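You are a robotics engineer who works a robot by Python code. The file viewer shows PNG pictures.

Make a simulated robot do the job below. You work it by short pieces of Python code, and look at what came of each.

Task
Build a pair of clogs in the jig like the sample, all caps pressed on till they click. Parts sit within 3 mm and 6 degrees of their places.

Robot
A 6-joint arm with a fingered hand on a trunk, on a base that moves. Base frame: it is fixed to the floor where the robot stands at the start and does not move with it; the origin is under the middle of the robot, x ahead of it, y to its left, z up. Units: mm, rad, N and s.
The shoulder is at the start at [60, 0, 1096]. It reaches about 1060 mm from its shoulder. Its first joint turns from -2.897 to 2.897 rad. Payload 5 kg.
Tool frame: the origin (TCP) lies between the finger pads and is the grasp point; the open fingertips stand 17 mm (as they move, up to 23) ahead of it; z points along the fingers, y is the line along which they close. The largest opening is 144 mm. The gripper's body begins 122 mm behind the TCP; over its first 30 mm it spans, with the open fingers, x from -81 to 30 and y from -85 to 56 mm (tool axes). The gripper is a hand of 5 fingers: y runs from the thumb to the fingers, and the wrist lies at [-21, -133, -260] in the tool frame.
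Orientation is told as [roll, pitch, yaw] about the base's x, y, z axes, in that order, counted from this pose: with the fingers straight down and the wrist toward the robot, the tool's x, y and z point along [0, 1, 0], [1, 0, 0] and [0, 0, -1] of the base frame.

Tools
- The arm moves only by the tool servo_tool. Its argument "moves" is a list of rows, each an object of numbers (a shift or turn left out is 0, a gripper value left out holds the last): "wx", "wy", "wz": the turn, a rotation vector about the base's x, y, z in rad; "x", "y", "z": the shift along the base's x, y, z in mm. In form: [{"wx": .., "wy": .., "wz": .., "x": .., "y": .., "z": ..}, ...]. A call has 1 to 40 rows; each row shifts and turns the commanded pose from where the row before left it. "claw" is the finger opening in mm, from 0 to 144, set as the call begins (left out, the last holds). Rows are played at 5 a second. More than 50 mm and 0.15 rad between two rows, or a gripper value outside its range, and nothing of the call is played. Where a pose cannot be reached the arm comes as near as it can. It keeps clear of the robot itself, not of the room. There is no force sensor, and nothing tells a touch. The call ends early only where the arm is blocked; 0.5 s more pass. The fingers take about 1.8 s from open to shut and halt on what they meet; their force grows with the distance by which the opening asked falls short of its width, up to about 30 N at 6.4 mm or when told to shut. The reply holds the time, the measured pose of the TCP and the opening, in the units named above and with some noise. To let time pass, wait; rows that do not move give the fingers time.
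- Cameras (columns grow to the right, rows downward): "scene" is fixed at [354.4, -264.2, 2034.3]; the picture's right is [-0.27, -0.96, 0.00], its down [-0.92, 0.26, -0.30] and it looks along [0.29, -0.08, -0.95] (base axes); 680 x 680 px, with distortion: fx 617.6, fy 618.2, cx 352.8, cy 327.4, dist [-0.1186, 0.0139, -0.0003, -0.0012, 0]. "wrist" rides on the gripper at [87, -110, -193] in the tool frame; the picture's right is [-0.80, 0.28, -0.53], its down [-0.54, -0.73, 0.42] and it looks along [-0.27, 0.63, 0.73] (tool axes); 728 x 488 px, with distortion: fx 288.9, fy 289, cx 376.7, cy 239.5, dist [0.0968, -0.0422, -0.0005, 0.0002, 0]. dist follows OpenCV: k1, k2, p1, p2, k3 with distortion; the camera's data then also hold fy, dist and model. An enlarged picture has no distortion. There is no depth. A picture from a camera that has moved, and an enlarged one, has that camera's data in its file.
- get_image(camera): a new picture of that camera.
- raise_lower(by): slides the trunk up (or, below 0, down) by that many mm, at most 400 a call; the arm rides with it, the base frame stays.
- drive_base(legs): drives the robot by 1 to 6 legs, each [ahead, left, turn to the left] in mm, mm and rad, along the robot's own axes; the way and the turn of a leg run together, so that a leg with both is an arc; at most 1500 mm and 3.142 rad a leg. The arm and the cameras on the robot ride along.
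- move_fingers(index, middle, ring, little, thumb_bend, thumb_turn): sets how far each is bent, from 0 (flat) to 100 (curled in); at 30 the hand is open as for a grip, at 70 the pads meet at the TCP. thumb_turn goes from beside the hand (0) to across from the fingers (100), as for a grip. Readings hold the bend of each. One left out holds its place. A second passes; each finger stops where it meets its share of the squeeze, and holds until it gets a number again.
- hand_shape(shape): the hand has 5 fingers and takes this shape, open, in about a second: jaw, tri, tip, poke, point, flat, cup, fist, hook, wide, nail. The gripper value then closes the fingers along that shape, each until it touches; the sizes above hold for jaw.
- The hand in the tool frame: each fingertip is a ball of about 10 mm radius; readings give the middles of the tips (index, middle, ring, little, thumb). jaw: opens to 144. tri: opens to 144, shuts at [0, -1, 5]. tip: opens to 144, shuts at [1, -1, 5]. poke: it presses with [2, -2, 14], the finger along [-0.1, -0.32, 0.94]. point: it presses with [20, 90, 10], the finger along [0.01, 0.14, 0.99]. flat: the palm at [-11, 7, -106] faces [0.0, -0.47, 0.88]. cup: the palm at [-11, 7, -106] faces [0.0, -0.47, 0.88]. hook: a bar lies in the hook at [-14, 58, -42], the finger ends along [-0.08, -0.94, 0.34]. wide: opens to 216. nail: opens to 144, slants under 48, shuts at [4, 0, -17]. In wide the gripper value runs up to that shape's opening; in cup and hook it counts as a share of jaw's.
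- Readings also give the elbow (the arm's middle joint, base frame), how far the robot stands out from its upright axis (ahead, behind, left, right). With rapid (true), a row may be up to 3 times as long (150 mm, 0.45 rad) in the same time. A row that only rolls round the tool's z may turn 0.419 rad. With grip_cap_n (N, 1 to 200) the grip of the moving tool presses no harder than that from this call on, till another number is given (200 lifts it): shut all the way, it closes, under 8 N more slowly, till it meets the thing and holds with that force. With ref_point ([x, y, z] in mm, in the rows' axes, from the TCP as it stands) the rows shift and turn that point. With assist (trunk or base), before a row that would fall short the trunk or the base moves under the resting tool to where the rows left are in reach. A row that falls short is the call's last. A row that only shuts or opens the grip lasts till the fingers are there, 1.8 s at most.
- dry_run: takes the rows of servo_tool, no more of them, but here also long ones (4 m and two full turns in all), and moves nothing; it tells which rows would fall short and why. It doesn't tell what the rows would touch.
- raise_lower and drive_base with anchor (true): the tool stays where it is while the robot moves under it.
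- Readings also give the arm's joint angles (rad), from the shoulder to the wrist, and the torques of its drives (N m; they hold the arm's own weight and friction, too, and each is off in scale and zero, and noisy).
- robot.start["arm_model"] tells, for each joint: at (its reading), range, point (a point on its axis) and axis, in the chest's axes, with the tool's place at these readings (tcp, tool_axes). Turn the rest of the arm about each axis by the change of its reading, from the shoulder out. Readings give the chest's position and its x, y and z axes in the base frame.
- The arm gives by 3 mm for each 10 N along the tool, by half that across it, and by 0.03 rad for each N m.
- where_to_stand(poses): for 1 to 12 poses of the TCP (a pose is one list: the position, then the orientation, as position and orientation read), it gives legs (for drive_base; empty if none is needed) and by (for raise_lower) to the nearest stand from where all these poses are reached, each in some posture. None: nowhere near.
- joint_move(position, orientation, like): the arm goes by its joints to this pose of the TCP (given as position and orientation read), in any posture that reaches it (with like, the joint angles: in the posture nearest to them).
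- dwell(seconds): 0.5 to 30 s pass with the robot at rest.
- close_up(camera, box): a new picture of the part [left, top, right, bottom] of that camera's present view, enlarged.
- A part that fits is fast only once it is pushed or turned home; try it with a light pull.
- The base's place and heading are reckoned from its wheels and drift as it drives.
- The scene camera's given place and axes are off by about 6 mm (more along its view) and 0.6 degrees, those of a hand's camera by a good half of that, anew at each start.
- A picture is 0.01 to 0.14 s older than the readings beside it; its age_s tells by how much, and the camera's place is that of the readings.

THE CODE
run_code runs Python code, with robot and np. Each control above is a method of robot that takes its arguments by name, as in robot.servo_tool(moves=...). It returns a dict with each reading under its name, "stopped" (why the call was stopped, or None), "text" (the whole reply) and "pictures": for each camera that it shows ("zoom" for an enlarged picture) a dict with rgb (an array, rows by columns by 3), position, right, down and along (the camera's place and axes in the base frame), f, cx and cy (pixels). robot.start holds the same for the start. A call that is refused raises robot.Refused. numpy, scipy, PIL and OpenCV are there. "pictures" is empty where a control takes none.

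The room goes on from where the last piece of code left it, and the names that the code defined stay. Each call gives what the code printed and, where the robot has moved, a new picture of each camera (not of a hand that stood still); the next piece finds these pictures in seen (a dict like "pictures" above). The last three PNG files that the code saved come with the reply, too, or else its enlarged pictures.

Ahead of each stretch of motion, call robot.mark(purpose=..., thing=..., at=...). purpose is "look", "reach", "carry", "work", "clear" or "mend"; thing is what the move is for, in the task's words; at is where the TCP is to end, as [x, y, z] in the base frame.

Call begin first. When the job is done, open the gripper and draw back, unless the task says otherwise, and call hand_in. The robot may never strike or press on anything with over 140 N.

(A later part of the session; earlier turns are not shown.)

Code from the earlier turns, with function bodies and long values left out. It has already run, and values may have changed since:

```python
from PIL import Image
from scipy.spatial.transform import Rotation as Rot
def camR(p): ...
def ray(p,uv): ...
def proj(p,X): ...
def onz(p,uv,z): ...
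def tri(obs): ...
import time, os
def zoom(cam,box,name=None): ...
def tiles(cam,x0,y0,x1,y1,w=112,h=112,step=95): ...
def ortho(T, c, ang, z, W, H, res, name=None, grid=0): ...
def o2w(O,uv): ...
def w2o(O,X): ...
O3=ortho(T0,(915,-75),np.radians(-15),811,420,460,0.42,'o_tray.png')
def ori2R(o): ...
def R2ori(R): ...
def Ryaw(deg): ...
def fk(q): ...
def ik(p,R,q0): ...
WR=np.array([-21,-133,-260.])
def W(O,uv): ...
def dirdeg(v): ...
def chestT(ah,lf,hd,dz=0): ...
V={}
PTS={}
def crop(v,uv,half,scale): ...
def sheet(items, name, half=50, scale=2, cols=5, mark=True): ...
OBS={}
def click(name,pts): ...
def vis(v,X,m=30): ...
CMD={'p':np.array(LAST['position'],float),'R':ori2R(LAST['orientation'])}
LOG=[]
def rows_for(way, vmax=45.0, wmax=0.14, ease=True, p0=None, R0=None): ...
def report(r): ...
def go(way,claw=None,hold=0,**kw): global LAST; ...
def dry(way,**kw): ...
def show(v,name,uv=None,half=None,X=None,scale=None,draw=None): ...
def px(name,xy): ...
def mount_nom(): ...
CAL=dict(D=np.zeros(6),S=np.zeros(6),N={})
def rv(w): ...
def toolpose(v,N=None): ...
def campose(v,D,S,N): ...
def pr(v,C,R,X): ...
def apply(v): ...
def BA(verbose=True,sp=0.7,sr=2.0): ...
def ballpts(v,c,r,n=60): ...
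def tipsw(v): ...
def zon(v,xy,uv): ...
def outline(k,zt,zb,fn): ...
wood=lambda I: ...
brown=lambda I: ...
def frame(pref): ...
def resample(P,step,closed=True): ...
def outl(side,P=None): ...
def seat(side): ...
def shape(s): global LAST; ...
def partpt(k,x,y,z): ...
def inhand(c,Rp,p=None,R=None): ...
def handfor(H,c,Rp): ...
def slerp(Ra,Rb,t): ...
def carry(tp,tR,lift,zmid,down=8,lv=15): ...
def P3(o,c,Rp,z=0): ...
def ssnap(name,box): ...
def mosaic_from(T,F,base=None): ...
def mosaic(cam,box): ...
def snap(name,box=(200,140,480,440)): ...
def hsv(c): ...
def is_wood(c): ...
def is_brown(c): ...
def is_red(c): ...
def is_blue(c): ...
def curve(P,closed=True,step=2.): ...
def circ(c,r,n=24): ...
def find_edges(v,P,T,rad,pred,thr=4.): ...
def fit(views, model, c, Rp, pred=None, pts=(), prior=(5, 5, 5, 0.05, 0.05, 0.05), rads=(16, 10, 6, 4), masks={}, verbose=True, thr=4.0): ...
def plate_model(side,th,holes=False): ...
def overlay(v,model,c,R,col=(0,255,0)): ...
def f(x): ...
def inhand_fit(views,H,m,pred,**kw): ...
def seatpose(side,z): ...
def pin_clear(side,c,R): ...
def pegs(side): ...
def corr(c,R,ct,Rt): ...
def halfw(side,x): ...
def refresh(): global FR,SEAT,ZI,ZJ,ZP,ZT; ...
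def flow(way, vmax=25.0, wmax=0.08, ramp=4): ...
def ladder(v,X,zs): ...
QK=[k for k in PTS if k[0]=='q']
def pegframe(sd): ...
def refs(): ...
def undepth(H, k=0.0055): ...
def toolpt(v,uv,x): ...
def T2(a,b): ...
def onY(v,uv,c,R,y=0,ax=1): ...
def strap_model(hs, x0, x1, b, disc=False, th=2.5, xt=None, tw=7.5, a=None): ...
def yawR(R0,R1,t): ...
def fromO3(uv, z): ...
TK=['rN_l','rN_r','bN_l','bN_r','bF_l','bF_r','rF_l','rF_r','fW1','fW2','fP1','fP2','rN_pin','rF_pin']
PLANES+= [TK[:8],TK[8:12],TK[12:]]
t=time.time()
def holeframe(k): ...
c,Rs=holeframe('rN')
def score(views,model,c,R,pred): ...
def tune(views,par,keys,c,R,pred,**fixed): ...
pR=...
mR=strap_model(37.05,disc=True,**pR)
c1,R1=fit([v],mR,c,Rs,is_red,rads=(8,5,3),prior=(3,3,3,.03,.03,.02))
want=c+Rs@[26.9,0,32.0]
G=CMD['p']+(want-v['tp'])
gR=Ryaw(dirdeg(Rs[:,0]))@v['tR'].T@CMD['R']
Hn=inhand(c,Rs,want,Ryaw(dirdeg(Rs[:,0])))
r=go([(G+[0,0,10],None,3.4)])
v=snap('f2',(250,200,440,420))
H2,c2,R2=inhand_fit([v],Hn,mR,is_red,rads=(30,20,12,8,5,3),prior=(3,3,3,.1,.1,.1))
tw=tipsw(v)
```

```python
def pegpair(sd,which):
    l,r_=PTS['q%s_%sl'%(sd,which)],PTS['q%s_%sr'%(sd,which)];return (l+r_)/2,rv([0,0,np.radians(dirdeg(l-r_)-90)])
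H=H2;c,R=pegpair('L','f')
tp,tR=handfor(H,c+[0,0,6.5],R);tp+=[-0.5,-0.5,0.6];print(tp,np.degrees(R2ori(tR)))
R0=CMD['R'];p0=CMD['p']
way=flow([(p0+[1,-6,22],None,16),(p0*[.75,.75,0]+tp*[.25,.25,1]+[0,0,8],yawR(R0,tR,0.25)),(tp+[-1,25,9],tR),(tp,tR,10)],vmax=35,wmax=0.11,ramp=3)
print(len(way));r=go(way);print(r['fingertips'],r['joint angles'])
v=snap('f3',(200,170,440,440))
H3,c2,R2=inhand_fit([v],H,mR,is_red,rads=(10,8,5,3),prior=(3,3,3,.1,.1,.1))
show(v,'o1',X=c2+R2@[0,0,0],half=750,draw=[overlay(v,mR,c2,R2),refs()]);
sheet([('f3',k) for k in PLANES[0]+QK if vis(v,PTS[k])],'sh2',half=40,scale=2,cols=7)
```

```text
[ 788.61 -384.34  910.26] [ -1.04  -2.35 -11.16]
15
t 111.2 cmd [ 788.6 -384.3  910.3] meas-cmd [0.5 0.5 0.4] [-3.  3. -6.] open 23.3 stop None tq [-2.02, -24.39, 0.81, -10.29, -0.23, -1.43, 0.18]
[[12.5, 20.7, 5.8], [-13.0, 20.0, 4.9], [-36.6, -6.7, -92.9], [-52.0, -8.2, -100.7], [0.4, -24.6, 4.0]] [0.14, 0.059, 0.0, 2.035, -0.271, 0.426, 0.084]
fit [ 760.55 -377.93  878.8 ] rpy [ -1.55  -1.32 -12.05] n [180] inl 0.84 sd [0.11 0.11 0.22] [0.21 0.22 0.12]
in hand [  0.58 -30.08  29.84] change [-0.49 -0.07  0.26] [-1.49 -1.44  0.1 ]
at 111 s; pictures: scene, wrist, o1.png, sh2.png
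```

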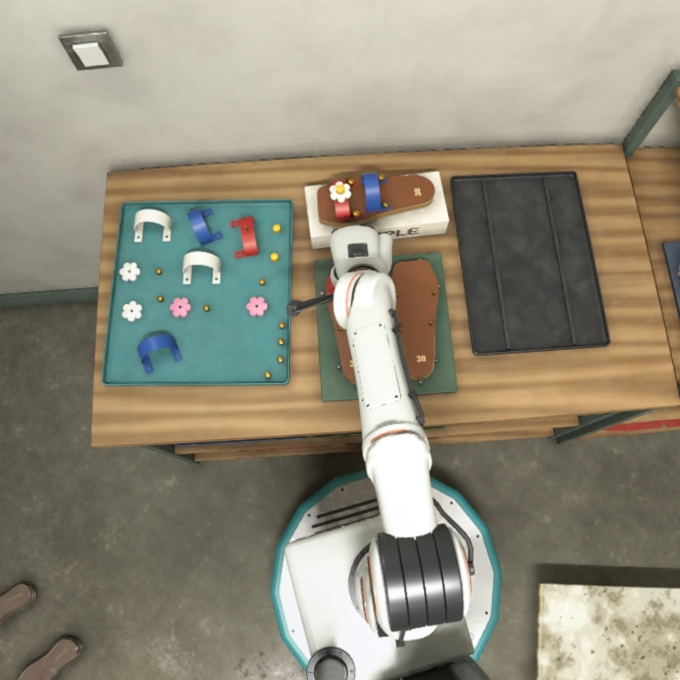

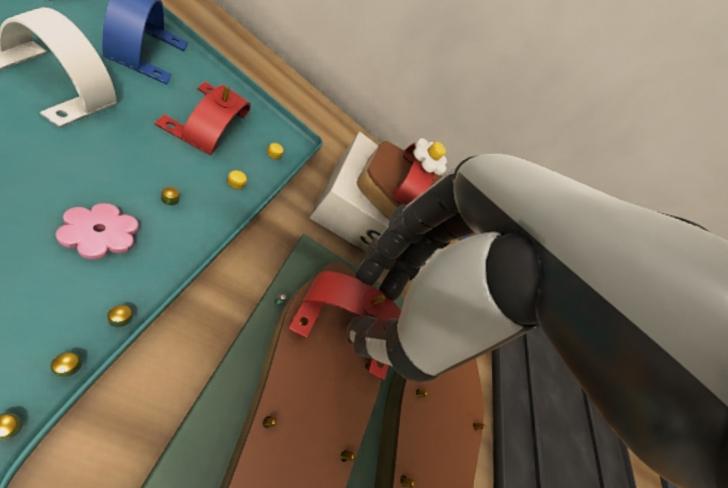

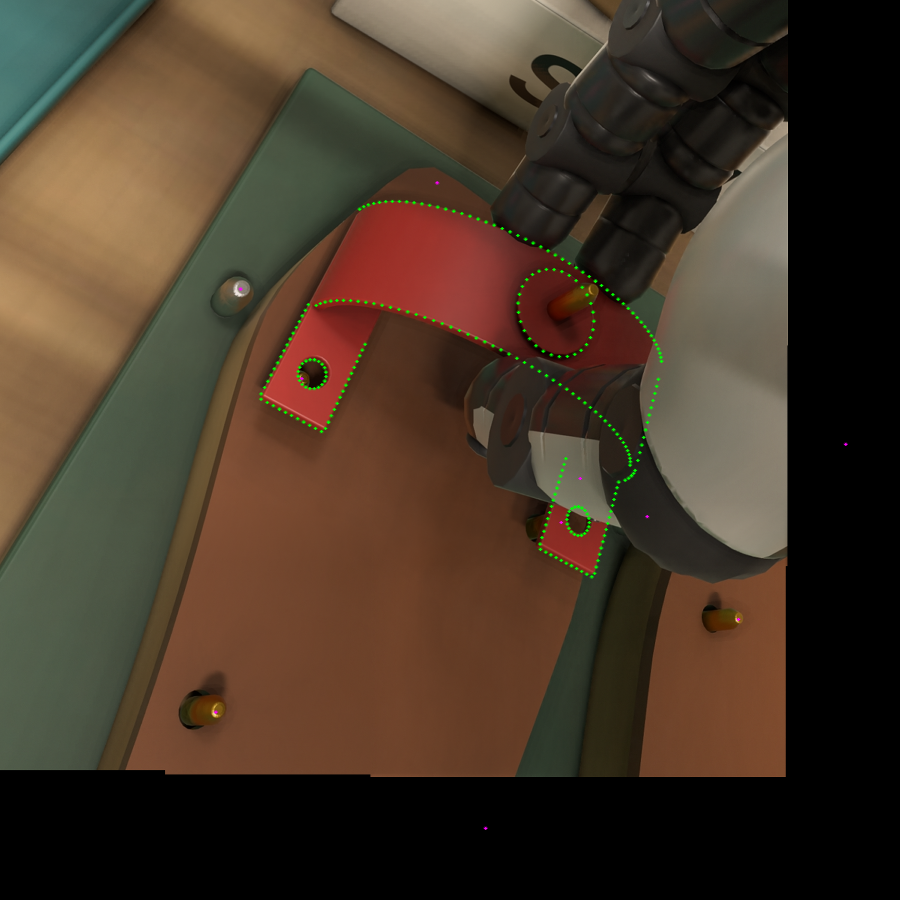

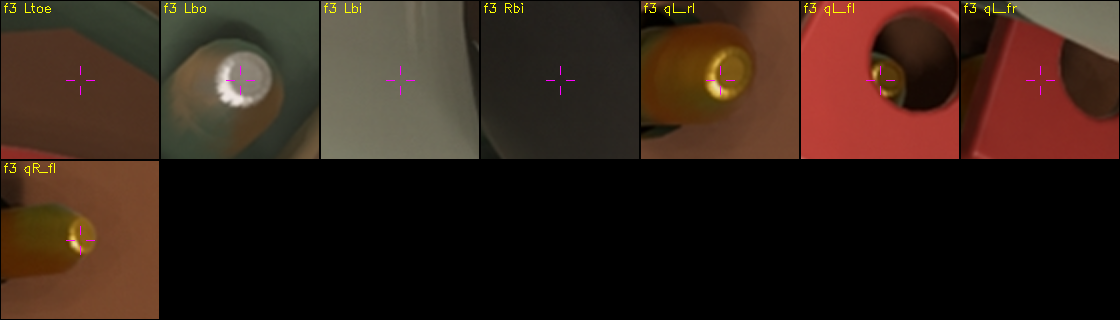

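```python
click('sh2',[(246,78),(732,73),(884,78),(83,235)])
BA(verbose=False);print(CAL['N']['f3'],v['tp']-v['cp'])
_sm=strap_model
def strap_model(hs,x0,x1,b,disc=False,th=2.5,xt=None,tw=7.5,a=None,tt=2.,hr=3.1,xr=-10.,ch=0.25):
    a=a or hs+tw;xt=xt or x1;E=[];HC=[]
    for sg in (1,-1):
        for A,B,N in [([xt,sg*(hs+tw)],[xr,sg*(hs+tw)],[0,sg]),([xr,sg*(hs+tw)],[xr,sg*(hs-tw)],[-1,0]),([xr,sg*(hs-tw)],[xt,sg*(hs-tw)],[0,-sg]),([xt,sg*(hs-tw)],[xt,sg*(hs+tw-2)],[1,0])]:
            P,T=curve([A+[0],B+[0]],False,1.5);E.append((P[1:],T[1:],np.array(N+[0.])))
        HC.append(np.array([0,sg*hs,0.]))
    t=np.linspace(0.06,np.pi-0.06,200)
    ell=lambda x,aa,bb:curve(np.c_[np.full(len(t),x),aa*np.cos(t),bb*np.sin(t)],False,2.)
    ARC={(x,i):ell(x,a-th*i,b-th*i) for x in (x0,x1) for i in (0,1)}
    def hidden(P,cam):
        d=cam-P;aa,bb=a-th/2,b-th/2;A=(d[:,1]/aa)**2+(d[:,2]/bb)**2;B=2*(P[:,1]*d[:,1]/aa**2+P[:,2]*d[:,2]/bb**2);Cc=(P[:,1]/aa)**2+(P[:,2]/bb)**2-1
        D=B*B-4*A*Cc;h=np.zeros(len(P),bool)
        for sgn in (1,-1):
            s_=(-B+sgn*np.sqrt(np.maximum(D,0)))/(2*A);Q=P+s_[:,None]*d
            h|=(D>0)&(s_>0)&(Q[:,0]>x0+0.05)&(Q[:,0]<x1-0.05)&(Q[:,2]>-2)
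        return h
    def m(v,c,R):
        cam=R.T@(v['position']-c);L=[]
        for P,T,N in E:
            face=(cam-P[0])@N>0;Q=P-[0,0,tt-ch if face else ch]
            if abs(N[1])>0.5 and N[1]*P[0,1]>0 and not face: k=Q[:,0]<x0;Q,T=Q[k],T[k]
            L.append((Q,T))
        for h in HC:
            P,T=circ(h,hr,24);d=(cam-h)/ (cam-h)[2];sh=d*(tt-2*ch)
            k=np.linalg.norm((P-sh-h)[:,:2],axis=1)<hr;L.append((P[k]-[0,0,ch],T[k]))
            k=np.linalg.norm((P+sh-h)[:,:2],axis=1)<hr;L.append((P[k]-[0,0,tt-ch],T[k]))
        for (x,i),(P,T) in ARC.items():
            N=np.c_[0*P[:,0],P[:,1]/(a-th*i)**2,P[:,2]/(b-th*i)**2];N/=np.linalg.norm(N,axis=1)[:,None];d=cam-P;d/=np.linalg.norm(d,axis=1)[:,None]
            f1=(N*d).sum(1)*(1 if i==0 else -1);f2=d[:,0]*(1 if x==x1 else -1)
            k=((f1>0.1)&(f2<-0.03))|((f1<-0.03)&(f2>0.1));L.append((P[k],T[k]))
        yc,zc=cam[1]/a,cam[2]/b;rr=np.hypot(yc,zc)
        for sg in (1,-1):
            ph=np.arctan2(zc,yc)+sg*np.arccos(1/rr)
            if np.sin(ph)>0.15: L.append(curve([[x0+2,a*np.cos(ph),b*np.sin(ph)],[x1-2,a*np.cos(ph),b*np.sin(ph)]],False,2.))
        P=np.vstack([l[0] for l in L]);T=np.vstack([l[1] for l in L]);k=~hidden(P,cam)
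        return P[k],T[k]
    return m
c,Rs=holeframe('rN')
pR=tune([V['S0'],V['c4'],V['f1'],V['b1']],dict(x0=13.75,x1=40,b=31,th=2,tw=7.75,a=45,tt=2,hr=3.1,xr=-10),['x0','x1','b','th','tw','a','tt','hr','xr'],c,Rs,is_red,hs=37.1)
mR=strap_model(37.1,**pR);PIN=(PTS['rN_pin']-c)@Rs*[1,0,1]
c1,R1=fit([V['f1']],mR,c,Rs,is_red,pts=[(V['f1'],PIN,OBS[('f1','rN_pin')])],rads=(8,5,3),prior=(3,3,3,.03,.03,.02));print(c)
pin=proj(v,c2+R2@PIN)[0]
sheet([('f3',('pin',pin)),('f2',('pin',pin))],'sh1',half=40,scale=3)
```

```text
[-0.32  0.32  0.15  0.09 -0.1  -0.65] [-0.02  1.03 -0.34]
{'x0': 13.5, 'x1': 40.5, 'b': 30.5, 'th': 3.5, 'tw': 8.0, 'a': 45.0, 'tt': 0.5, 'hr': 3.35, 'xr': -10.0} 0.6596640801521241
fit [ 739.79 -101.9   827.38] rpy [ 0.22 -0.55 38.84] n [167] inl 0.98 sd [0.15 0.06 0.28] [0.26 0.22 0.11]
[ 739.79 -102.06  827.47]
at 111 s; pictures: sh1.png
```

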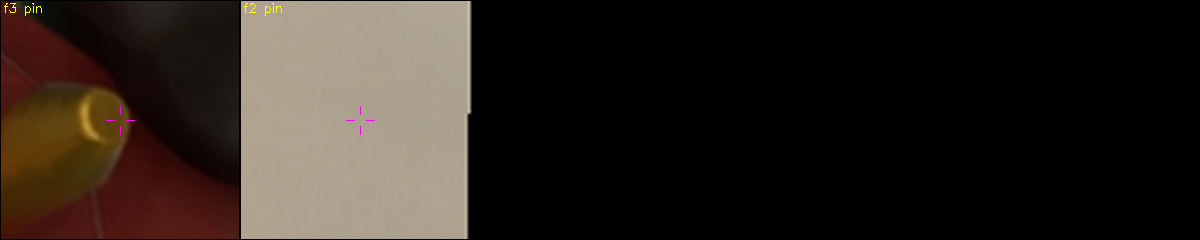

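```python
H3,c2,R2=inhand_fit([v],H3,mR,is_red,pts=[(v,PIN,px('sh1',(106,115)))]*2,rads=(8,5,3),prior=(3,3,3,.1,.1,.1))
c,R=pegpair('L','f');print('peg errors',((np.array([PTS['qL_fl'],PTS['qL_fr']])-c2)@R2)-[[0,37.1,0],[0,-37.1,0]])
tp,tR=corr(c2,R2,c,R);print(tp-CMD['p'],np.degrees(R2ori(tR)))
r=go([(tp+[0,0,4],tR),(tp+[0,0,-4],None,2)])
v=snap('f4',(250,230,420,410))
H4,c3,R3=inhand_fit([v],H3,mR,is_red,rads=(10,8,5,3),prior=(3,3,3,.1,.1,.1))
show(v,'o1',X=c3+R3@[10,0,8],half=420,draw=[overlay(v,mR,c3,R3),refs()]);
```

```text
fit [ 760.36 -377.8   878.74] rpy [ -1.82  -1.54 -12.2 ] n [160] inl 0.86 sd [0.13 0.1  0.25] [0.28 0.27 0.12]
in hand [  0.4  -29.93  30.07] change [-0.18  0.15  0.22] [-0.21 -0.29  0.11]
peg errors [[ 0.11  0.35 -5.21]
 [ 0.8   0.34 -7.5 ]]
[ 1.33 -0.86 -7.17] [  0.81  -0.84 -10.65]
t 112.5 cmd [ 789.9 -385.2  899.1] meas-cmd [-0.7  0.2 -0.6] [ 1.  2. -7.] open 23.3 stop None tq [-0.61, -23.93, 0.07, -10.46, 0.24, -1.5, -0.02]
fit [ 760.78 -377.73  868.96] rpy [  0.6   -0.42 -11.77] n [156] inl 0.84 sd [0.13 0.1  0.27] [0.31 0.26 0.14]
in hand [  0.62 -29.89  30.11] change [0.22 0.04 0.05] [-0.39  0.53  0.07]
at 113 s; pictures: scene, wrist, o1.png
```

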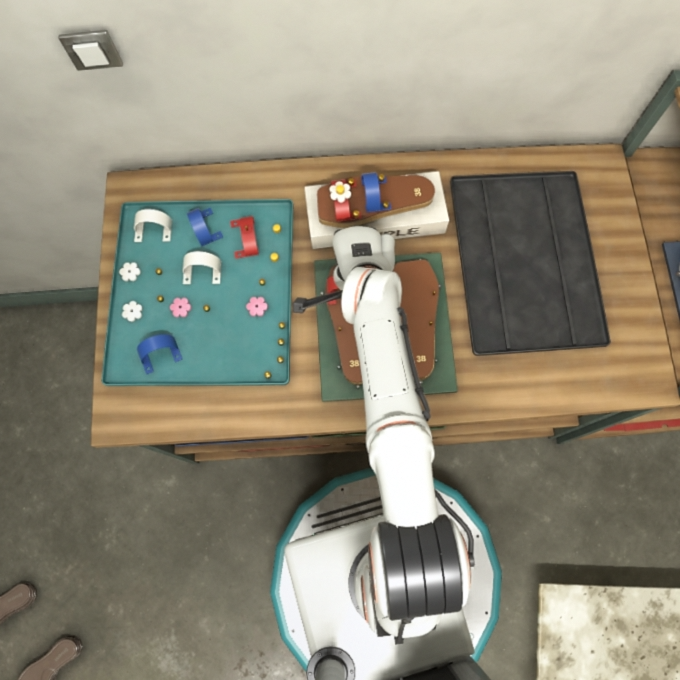

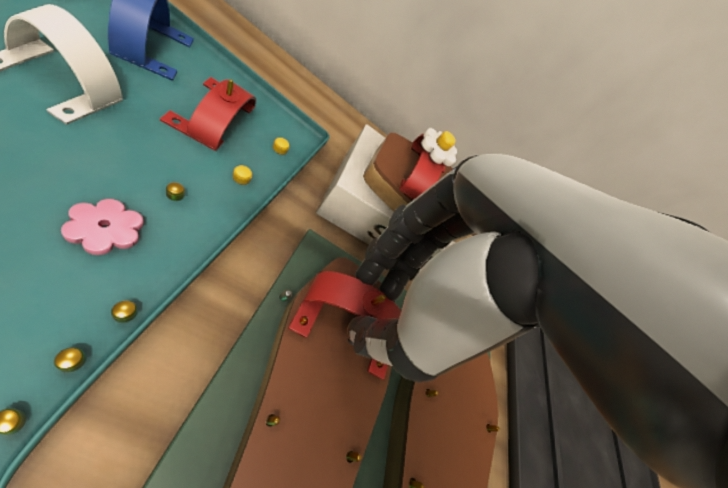

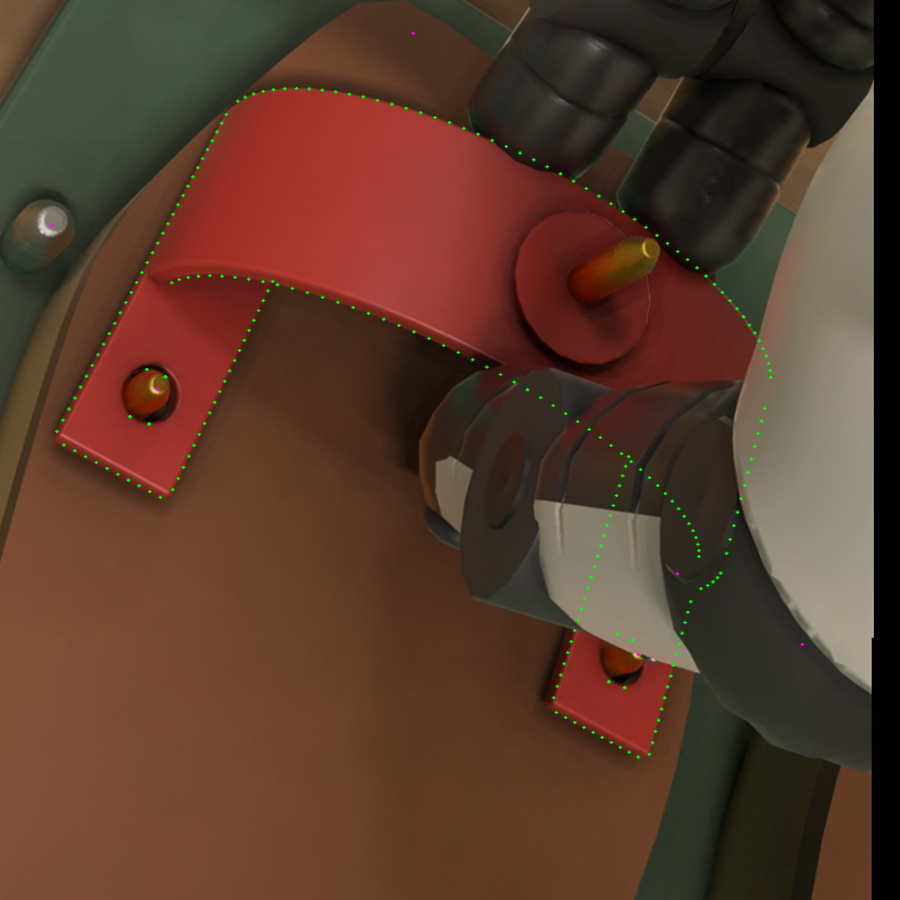

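```python
r=go([(CMD['p']+[0,0,-5.8],None,2)])
assert not r['stopped'] and LOG[-1][3][2]<2.5
robot.mark(purpose='clear',thing='red strap',at=(CMD['p']+[0,0,40]).tolist())
r=go([],claw=46,hold=1)
v=snap('f5',(250,230,420,410))
c3,R3=fit([v],mR,c-[0,0,9.3],R,is_red,rads=(14,10,8,5,3),prior=(3,3,3,.1,.1,.1))
show(v,'o1',X=c3+R3@[10,0,8],half=420,draw=[overlay(v,mR,c3,R3),refs()]);
c,Rs=holeframe('rF')
tilt=np.radians(11)
gR=rv(Rs[:,0]*tilt)@Ryaw(dirdeg(Rs[:,0]));print(gR@WR)
def archgrip(Y,a=44.,b=29.7):
    z=lambda y:b*np.sqrt(1-(y/a)**2)
    return z(Y),z(Y+12.2),z(Y-12.2)
print(archgrip(-11.5))
Gs=np.array([28.2,-11.5,archgrip(-11.5)[0]])+2.3*(Rs.T@-gR[:,2])
G=c+Rs@Gs;print(G,(np.array([[12.5,20.7,5.8],[-12.5,21,5.4],[0.1,-23.7,4.2]])@gR.T+G-c)@Rs)
p0,R0=CMD['p'],CMD['R']
way=flow([(p0+[0,0,30],None,15),(p0+[25,45,42],yawR(R0,gR,0.2)),(G+[-30,-8,62],yawR(R0,gR,0.92)),(G-34*gR[:,2],gR,30)],vmax=45,wmax=0.13,ramp=2)
print(len(way),dry(way+[(G,None)]))
```

```text
t 113.4 cmd [ 789.9 -385.2  893.3] meas-cmd [-0.3 -0.7  2.1] [-0.  1. -5.] open 23.7 stop None tq [-2.72, -21.16, -0.09, -8.54, 0.12, -1.2, 0.12]
t 115.1 cmd [ 789.9 -385.2  893.3] meas-cmd [ 0.6 -0.7 -1.5] [ 0.  3. -4.] open 45.0 stop None tq [-1.35, -25.35, 0.4, -10.62, 0.18, -1.31, 0.11]
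fit [ 762.04 -379.52  861.89] rpy [  0.46  -1.21 -11.1 ] n [139] inl 0.94 sd [0.26 0.17 0.44] [0.46 0.32 0.2 ]
[-58.1  138.72 251.22]
(np.float64(28.667640184535596), np.float64(29.696241239422875), np.float64(25.023388934155182))
[ 955.96 -210.93  858.4 ] [[ 48.9    1.44  27.62]
 [ 49.2  -23.18  23.24]
 [  4.5  -11.04  26.82]]
18 every row is in reach
fingertips at the last pose, as now bent (base frame): [[966.0, -244.0, 854.0], [942.0, -242.0, 850.0], [908.0, -196.0, 929.0], [889.0, -193.0, 935.0], [960.0, -177.0, 854.0]]
at 115 s; pictures: scene, wrist, o1.png
```

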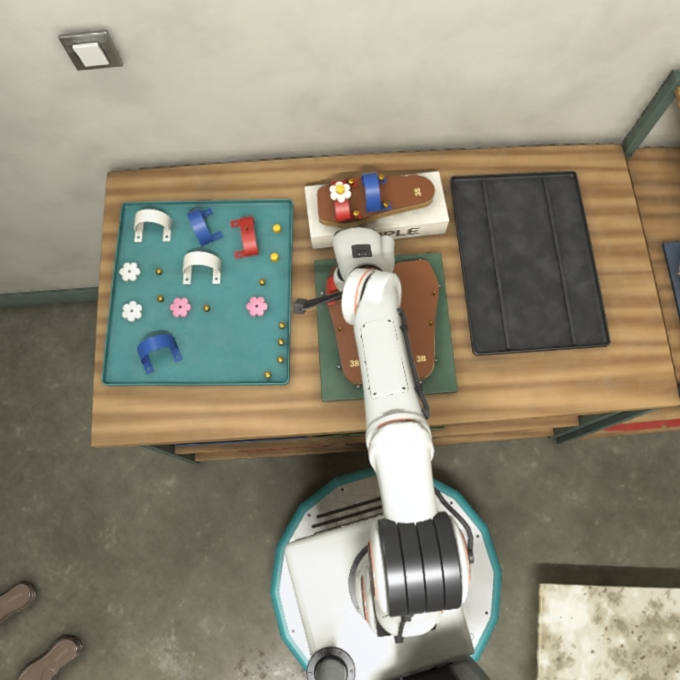

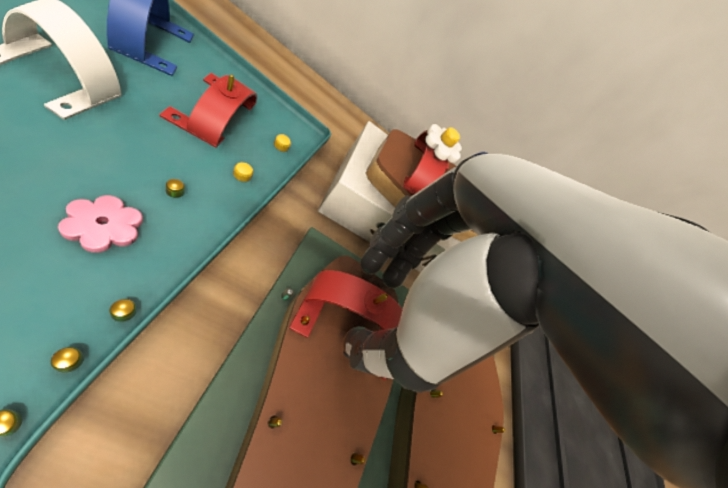

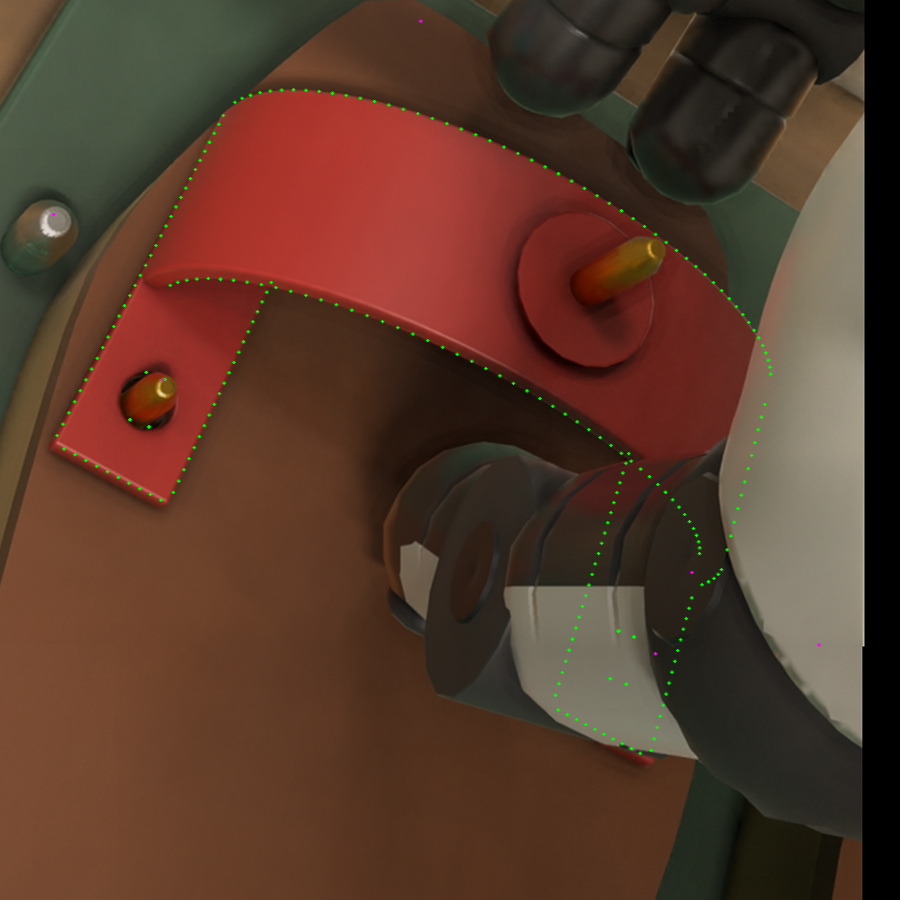

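```python
r=go(way[:3])
robot.mark(purpose='reach',thing='second red strap',at=G.tolist())
r=go(way[3:]);print(r['fingertips'],r['joint angles'])
v=snap('g1',(220,170,440,440));s=ssnap('S12',(315,240,427,352))
c1,R1=fit([v],mR,c,Rs,is_red,rads=(14,8,5,3),prior=(2,2,2,.003,.003,.02));print(c)
show(v,'o1',X=c1+R1@[20,0,15],half=520,draw=[overlay(v,mR,c1,R1)]);
cL,RL=fit([s,V['f5']],mR,c3,R3,is_red,rads=(8,5,3),prior=(3,3,3,.02,.02,.02))
show(s,'o2',X=[760,-380,870],half=200,draw=[overlay(s,mR,cL,RL),refs()]);
```

```text
t 116.2 cmd [ 789.9 -385.2  923.5] meas-cmd [ 0.3  0.1 -0.6] [ 0.  3. -4.] open 45.0 stop None tq [-1.94, -24.05, -0.47, -10.88, 0.08, -1.47, 0.13]
t 119.8 cmd [ 949.5 -210.4  891.8] meas-cmd [-0.8  1.9 -0.7] [-5.  2. -2.] open 45.0 stop None tq [-0.56, -41.34, 0.41, -9.1, -3.03, -0.61, 0.04]
[[12.5, 33.0, 5.6], [-11.7, 33.1, 5.6], [-34.9, -10.5, -77.9], [-51.9, -12.0, -87.4], [0.2, -34.4, 4.8]] [-0.339, 0.935, 0.0, 0.782, -1.276, 1.916, 1.503]
fit [ 970.7  -185.81  828.15] rpy [  0.    -0.18 -95.09] n [160] inl 0.89 sd [0.05 0.12 0.26] [0.15 0.16 0.09]
[ 970.36 -183.91  827.48]
fit [ 761.98 -379.02  862.61] rpy [  2.93  -1.85 -10.4 ] n [220, 128] inl 0.54 sd [0.13 0.07 0.27] [0.31 0.29 0.12]
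at 120 s; pictures: scene, wrist, o1.png, o2.png
```

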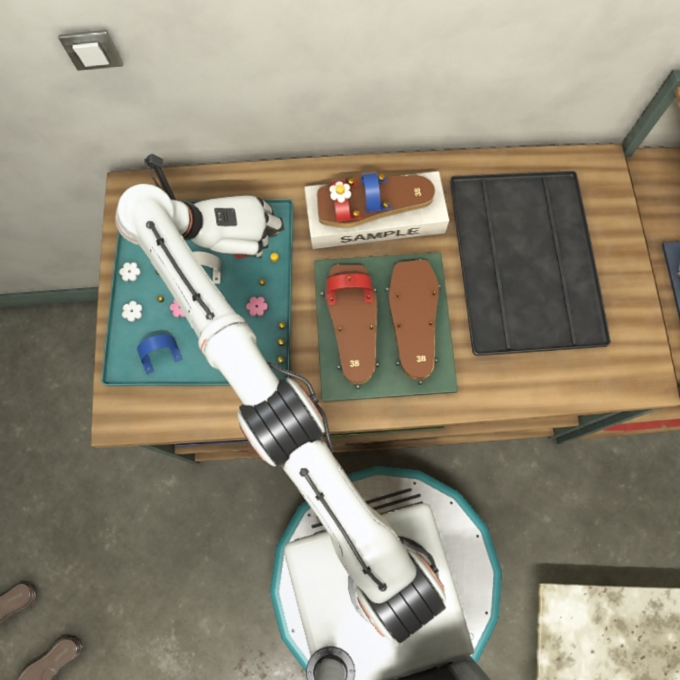

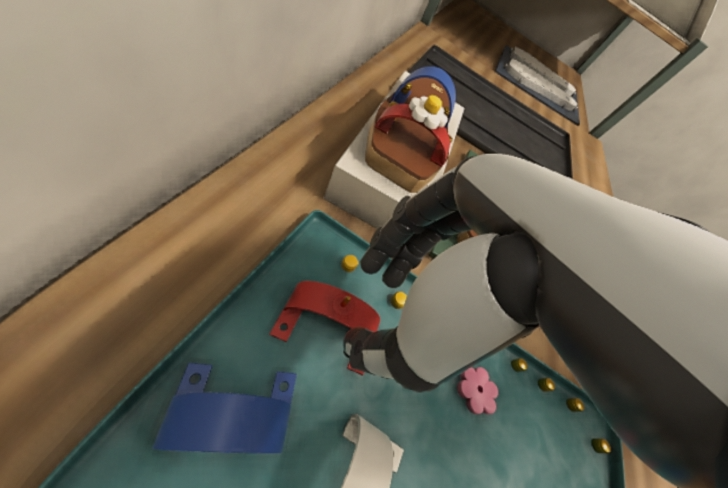

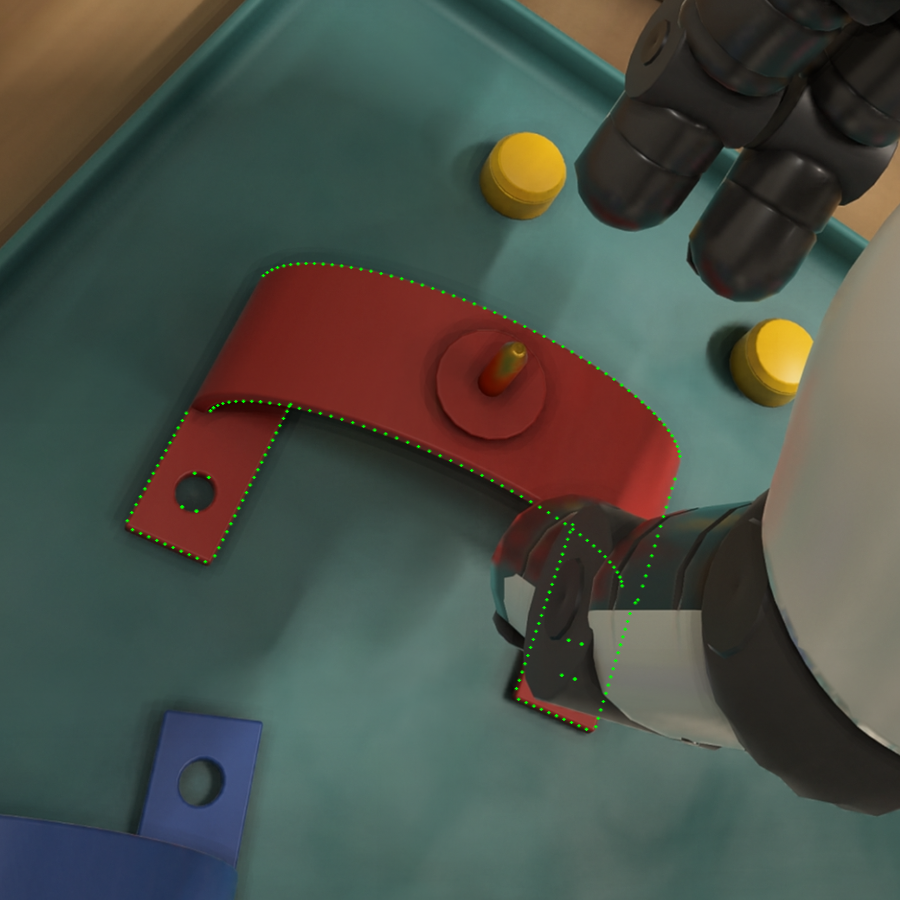

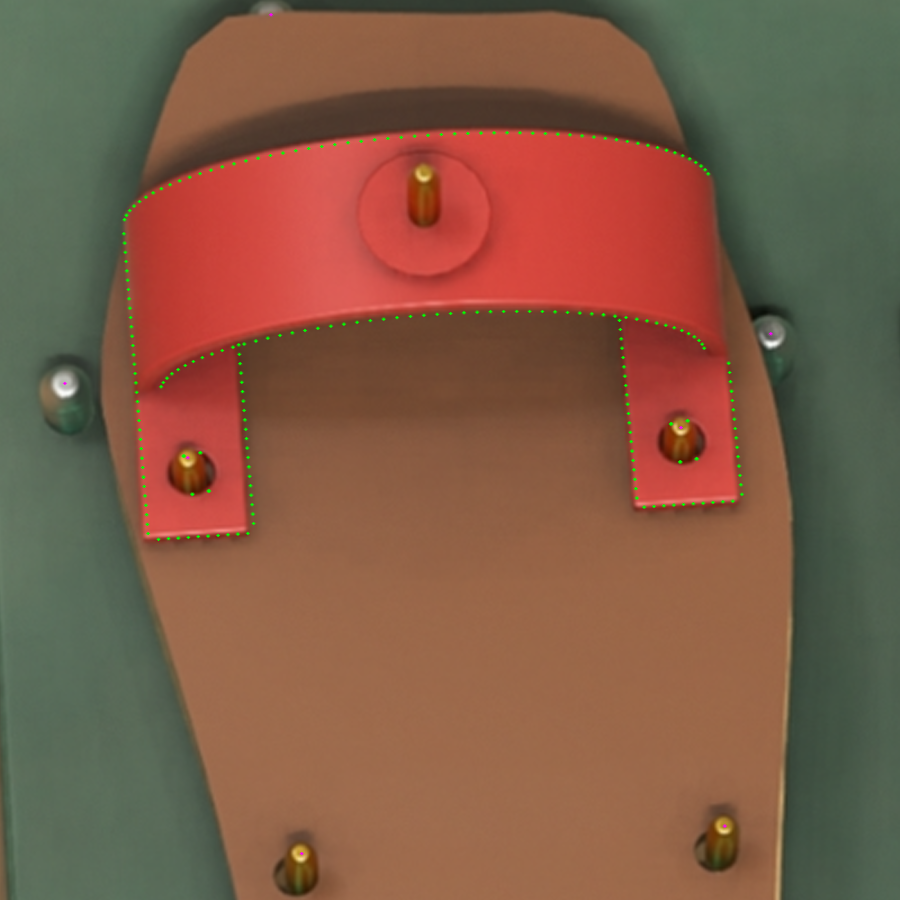

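```python
pR['tt']=0.7;mR=strap_model(37.1,**pR)
c1,R1=fit([v],mR,c1,R1,is_red,rads=(5,3),prior=(2,2,1,.003,.003,.02))
gRw=rv(R1[:,0]*tilt)@Ryaw(dirdeg(R1[:,0]));want=c1+R1@Gs
G=CMD['p']+(want-v['tp']);gR=gRw@v['tR'].T@CMD['R'];print(G)
r=go([(G-8*gR[:,2],gR,13),(G,None,4)])
r=go([],claw=0,grip_cap_n=9,hold=4);print(r['fingertips'])
Hn=inhand(c1,R1,want,gRw);Hn=(Hn[0]+[0,-2,-1.5],Hn[1])
robot.mark(purpose='carry',thing='second red strap',at=[765.,-525.,895.])
r=go([(G+[0,0,10],None,3.4)]);print(r['fingertips'])
v=snap('g2',(250,200,440,420))
H2,c2,R2=inhand_fit([v],Hn,mR,is_red,rads=(30,20,12,8,5,3),prior=(3,3,3,.1,.1,.1))
tw=tipsw(v);print('tips in part',((tw-c2)@R2)[[0,1,4]])
show(v,'o1',X=c2+R2@[20,0,15],half=450,draw=[overlay(v,mR,c2,R2),([c2+R2@PIN],(255,0,255))]);
```

```text
fit [ 970.69 -185.9   828.02] rpy [  0.01  -0.36 -95.09] n [176] inl 0.95 sd [0.05 0.12 0.26] [0.15 0.16 0.09]
[ 955.24 -213.28  858.5 ]
t 121.1 cmd [ 955.2 -213.3  858.5] meas-cmd [ 0.8  0.6 -0.4] [-1.  5. -8.] open 45.0 stop None tq [-1.27, -40.97, -0.01, -9.07, -3.03, -0.57, 0.05]
t 123.0 cmd [ 955.2 -213.3  858.5] meas-cmd [ 0.6  0.9 -0.8] [-1.  5. -8.] open 19.9 stop None tq [-1.74, -40.71, 0.53, -10.03, -3.1, -0.46, -0.05]
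[[13.0, 19.4, 6.1], [-12.1, 20.7, 5.8], [-35.2, -9.6, -87.4], [-50.9, -9.2, -95.8], [-0.1, -24.6, 4.4]]
t 124.1 cmd [ 955.2 -213.3  868.5] meas-cmd [-0.3  1.5 -0.1] [-1.  3. -8.] open 19.9 stop None tq [-2.16, -41.32, 1.47, -9.0, -3.0, -0.55, 0.01]
[[11.9, 18.4, 6.6], [-12.1, 20.7, 5.8], [-36.1, -7.4, -92.6], [-51.8, -8.3, -100.3], [-0.1, -24.6, 4.4]]
fit [ 969.75 -184.05  838.71] rpy [  0.46  -0.28 -91.58] n [182] inl 0.82 sd [0.04 0.12 0.25] [0.23 0.36 0.12]
in hand [  4.45 -29.37  30.99] change [-1.38  0.62 -0.32] [ 0.57  0.54 -3.78]
tips in part [[ 48.08  -0.23  24.92]
 [ 48.79 -24.07  21.34]
 [  4.37  -9.59  25.28]]
at 124 s; pictures: scene, wrist, o1.png
```

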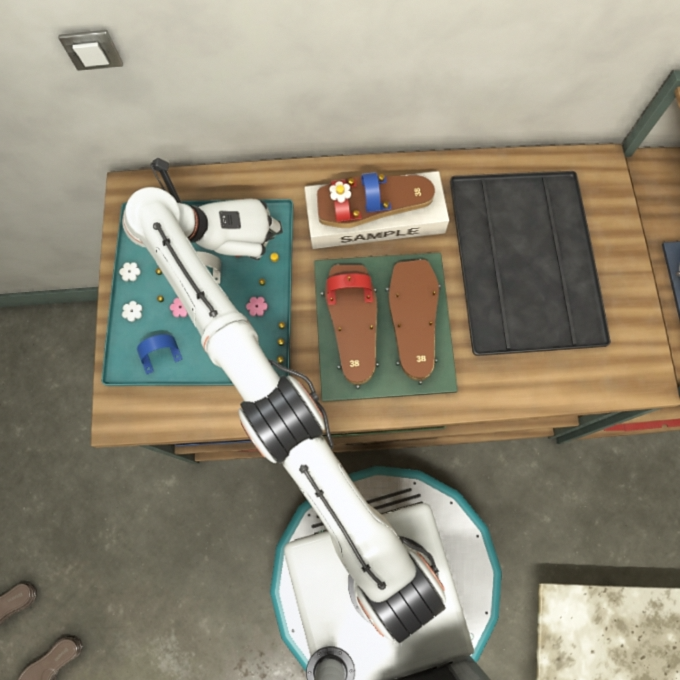

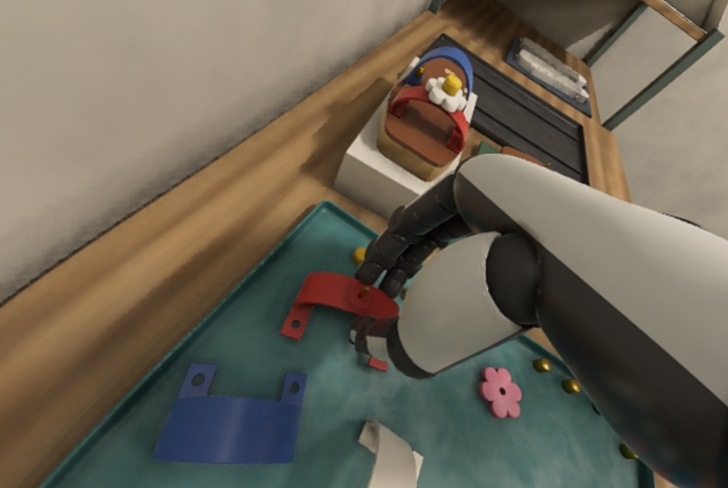

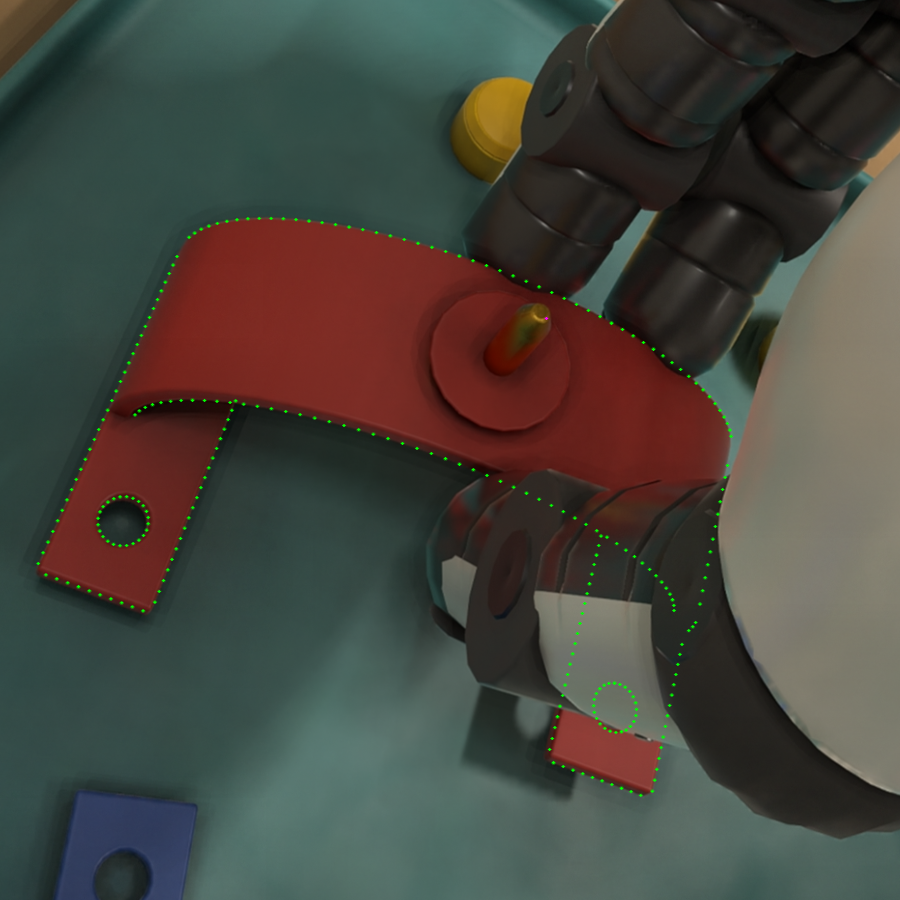

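```python
pin=px('o1',(540,314))
H2,c2,R2=inhand_fit([v],H2,mR,is_red,pts=[(v,PIN,pin)]*2,rads=(8,5,3),prior=(3,3,3,.1,.1,.1))
H=H2;c,R=pegpair('R','f')
tp,tR=handfor(H,c+[0,0,6.5],R);tp+=[-0.3,-0.7,0.5];print(tp,np.degrees(R2ori(tR)))
R0=CMD['R'];p0=CMD['p']
way=flow([(p0+[-12,-2,30],None,18),([830,-285,952],yawR(R0,tR,0.45)),([775,-400,960],yawR(R0,tR,0.8)),(tp+[0,28,34],tR),(tp,tR,13)],vmax=38,wmax=0.12,ramp=3)
print(len(way),dry(way));r=go(way);print(r['fingertips'],r['joint angles'])
v=snap('g3',(200,170,440,440))
H3,c2,R2=inhand_fit([v],H,mR,is_red,pts=[(v,PIN,pin+[v['cx']-V['g2']['cx'],v['cy']-V['g2']['cy']])],rads=(10,8,5,3),prior=(3,3,3,.1,.1,.1))
show(v,'o1',X=c2+R2@[0,0,0],half=750,draw=[overlay(v,mR,c2,R2),refs()]);
sheet([('g3',k) for k in PLANES[0]+QK if vis(v,PTS[k])],'sh2',half=40,scale=2,cols=7)
```

```text
fit [ 969.76 -184.06  838.71] rpy [  0.4   -0.24 -91.55] n [162] inl 0.81 sd [0.05 0.14 0.28] [0.23 0.42 0.15]
in hand [  4.46 -29.36  31.  ] change [0.01 0.01 0.01] [ 0.05 -0.06 -0.02]
[ 760.17 -526.39  908.8 ] [ 10.48   0.46 -15.17]
22 every row is in reach
fingertips at the last pose, as now bent (base frame): [[782.0, -518.0, 904.0], [777.0, -542.0, 900.0], [740.0, -574.0, 992.0], [735.0, -591.0, 997.0], [736.0, -518.0, 903.0]]
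t 129.0 cmd [ 760.2 -526.4  908.8] meas-cmd [ 0.2 -0.3 -1.8] [-1. -2. -9.] open 20.8 stop None tq [-2.59, -26.45, 0.49, -11.17, 1.52, -0.68, 0.09]
[[11.9, 18.4, 6.6], [-12.3, 21.3, 5.3], [-34.4, -6.2, -92.4], [-51.8, -8.3, -100.3], [0.1, -24.2, 4.4]] [0.552, 0.152, 0.0, 1.936, 0.461, 0.628, -0.826]
fit [ 736.   -506.56  877.6 ] rpy [ -1.3   -0.26 -12.86] n [161] inl 0.87 sd [0.12 0.06 0.25] [0.49 0.23 0.16]
in hand [  4.76 -28.33  32.8 ] change [0.3  1.03 1.8 ] [-0.34 -1.27  0.94]
at 129 s; pictures: scene, wrist, o1.png, sh2.png
```

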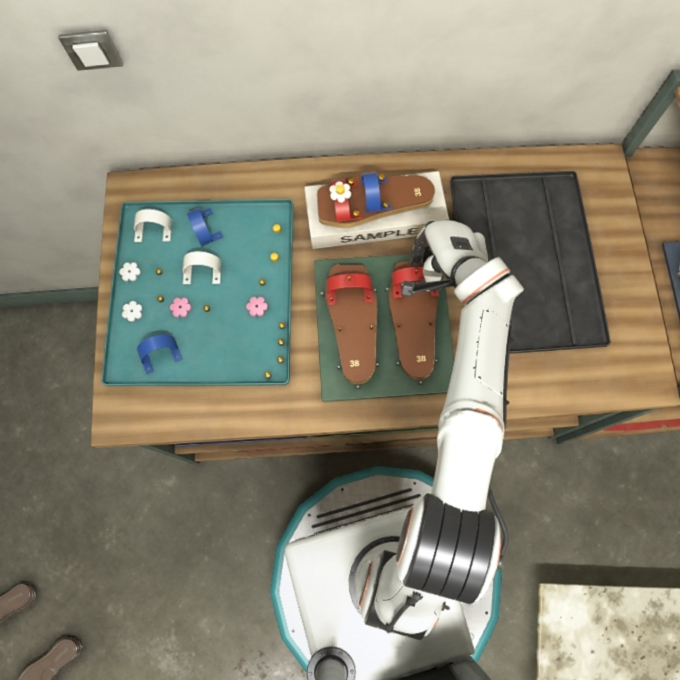

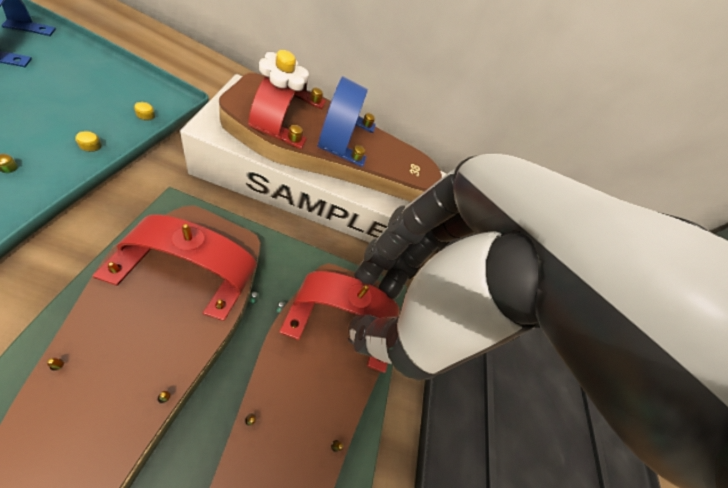

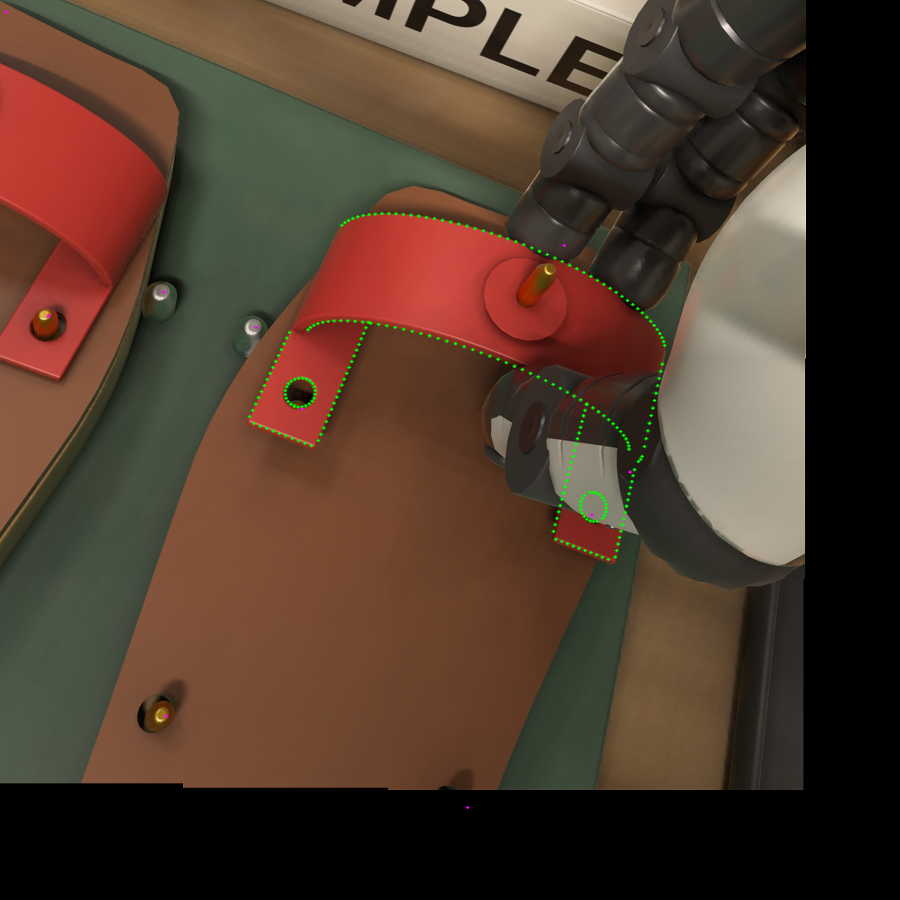

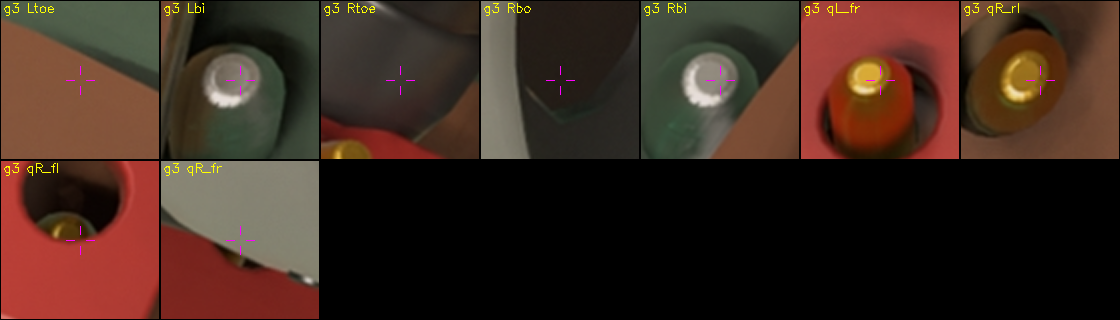

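```python
click('sh2',[(230,78),(709,78),(868,76),(1024,76),(70,236)])
pin=px('o1',(549,270))
BA(verbose=False);print(CAL['N']['g3'],v['tp']-v['cp'])
s=ssnap('S13',(353,240,465,352))
H3,c2,R2=inhand_fit([v,s],H3,mR,is_red,pts=[(v,PIN,pin)]*2,rads=(12,8,5,3),prior=(3,3,3,.1,.1,.1))
c,R=pegpair('R','f');print('peg errors',((np.array([PTS['qR_fl'],PTS['qR_fr']])-c2)@R2)-[[0,37.1,0],[0,-37.1,0]])
a=show(s,None,X=c2+[10,0,0],half=200,scale=1.5,draw=[overlay(s,mR,c2,R2),refs()]);b=show(v,None,X=c2+R2@[10,0,8],half=420,scale=300/420,draw=[overlay(v,mR,c2,R2),refs()])
Image.fromarray(np.hstack([a,b])).save('cmp.png')
```

```text
[-0.08 -0.66  0.11 -0.12 -0.28  0.57] [0.3  1.23 0.16]
fit [ 734.86 -506.9   879.57] rpy [ -1.52   0.62 -13.16] n [167, 187] inl 0.81 sd [0.11 0.06 0.24] [0.16 0.15 0.09]
in hand [  5.14 -29.45  30.98] change [ 0.38 -1.12 -1.82] [ 0.81 -0.26  0.48]
peg errors [[-1.03 -1.14 -6.24]
 [ 1.23 -1.17 -8.21]]
at 129 s; pictures: cmp.png
```

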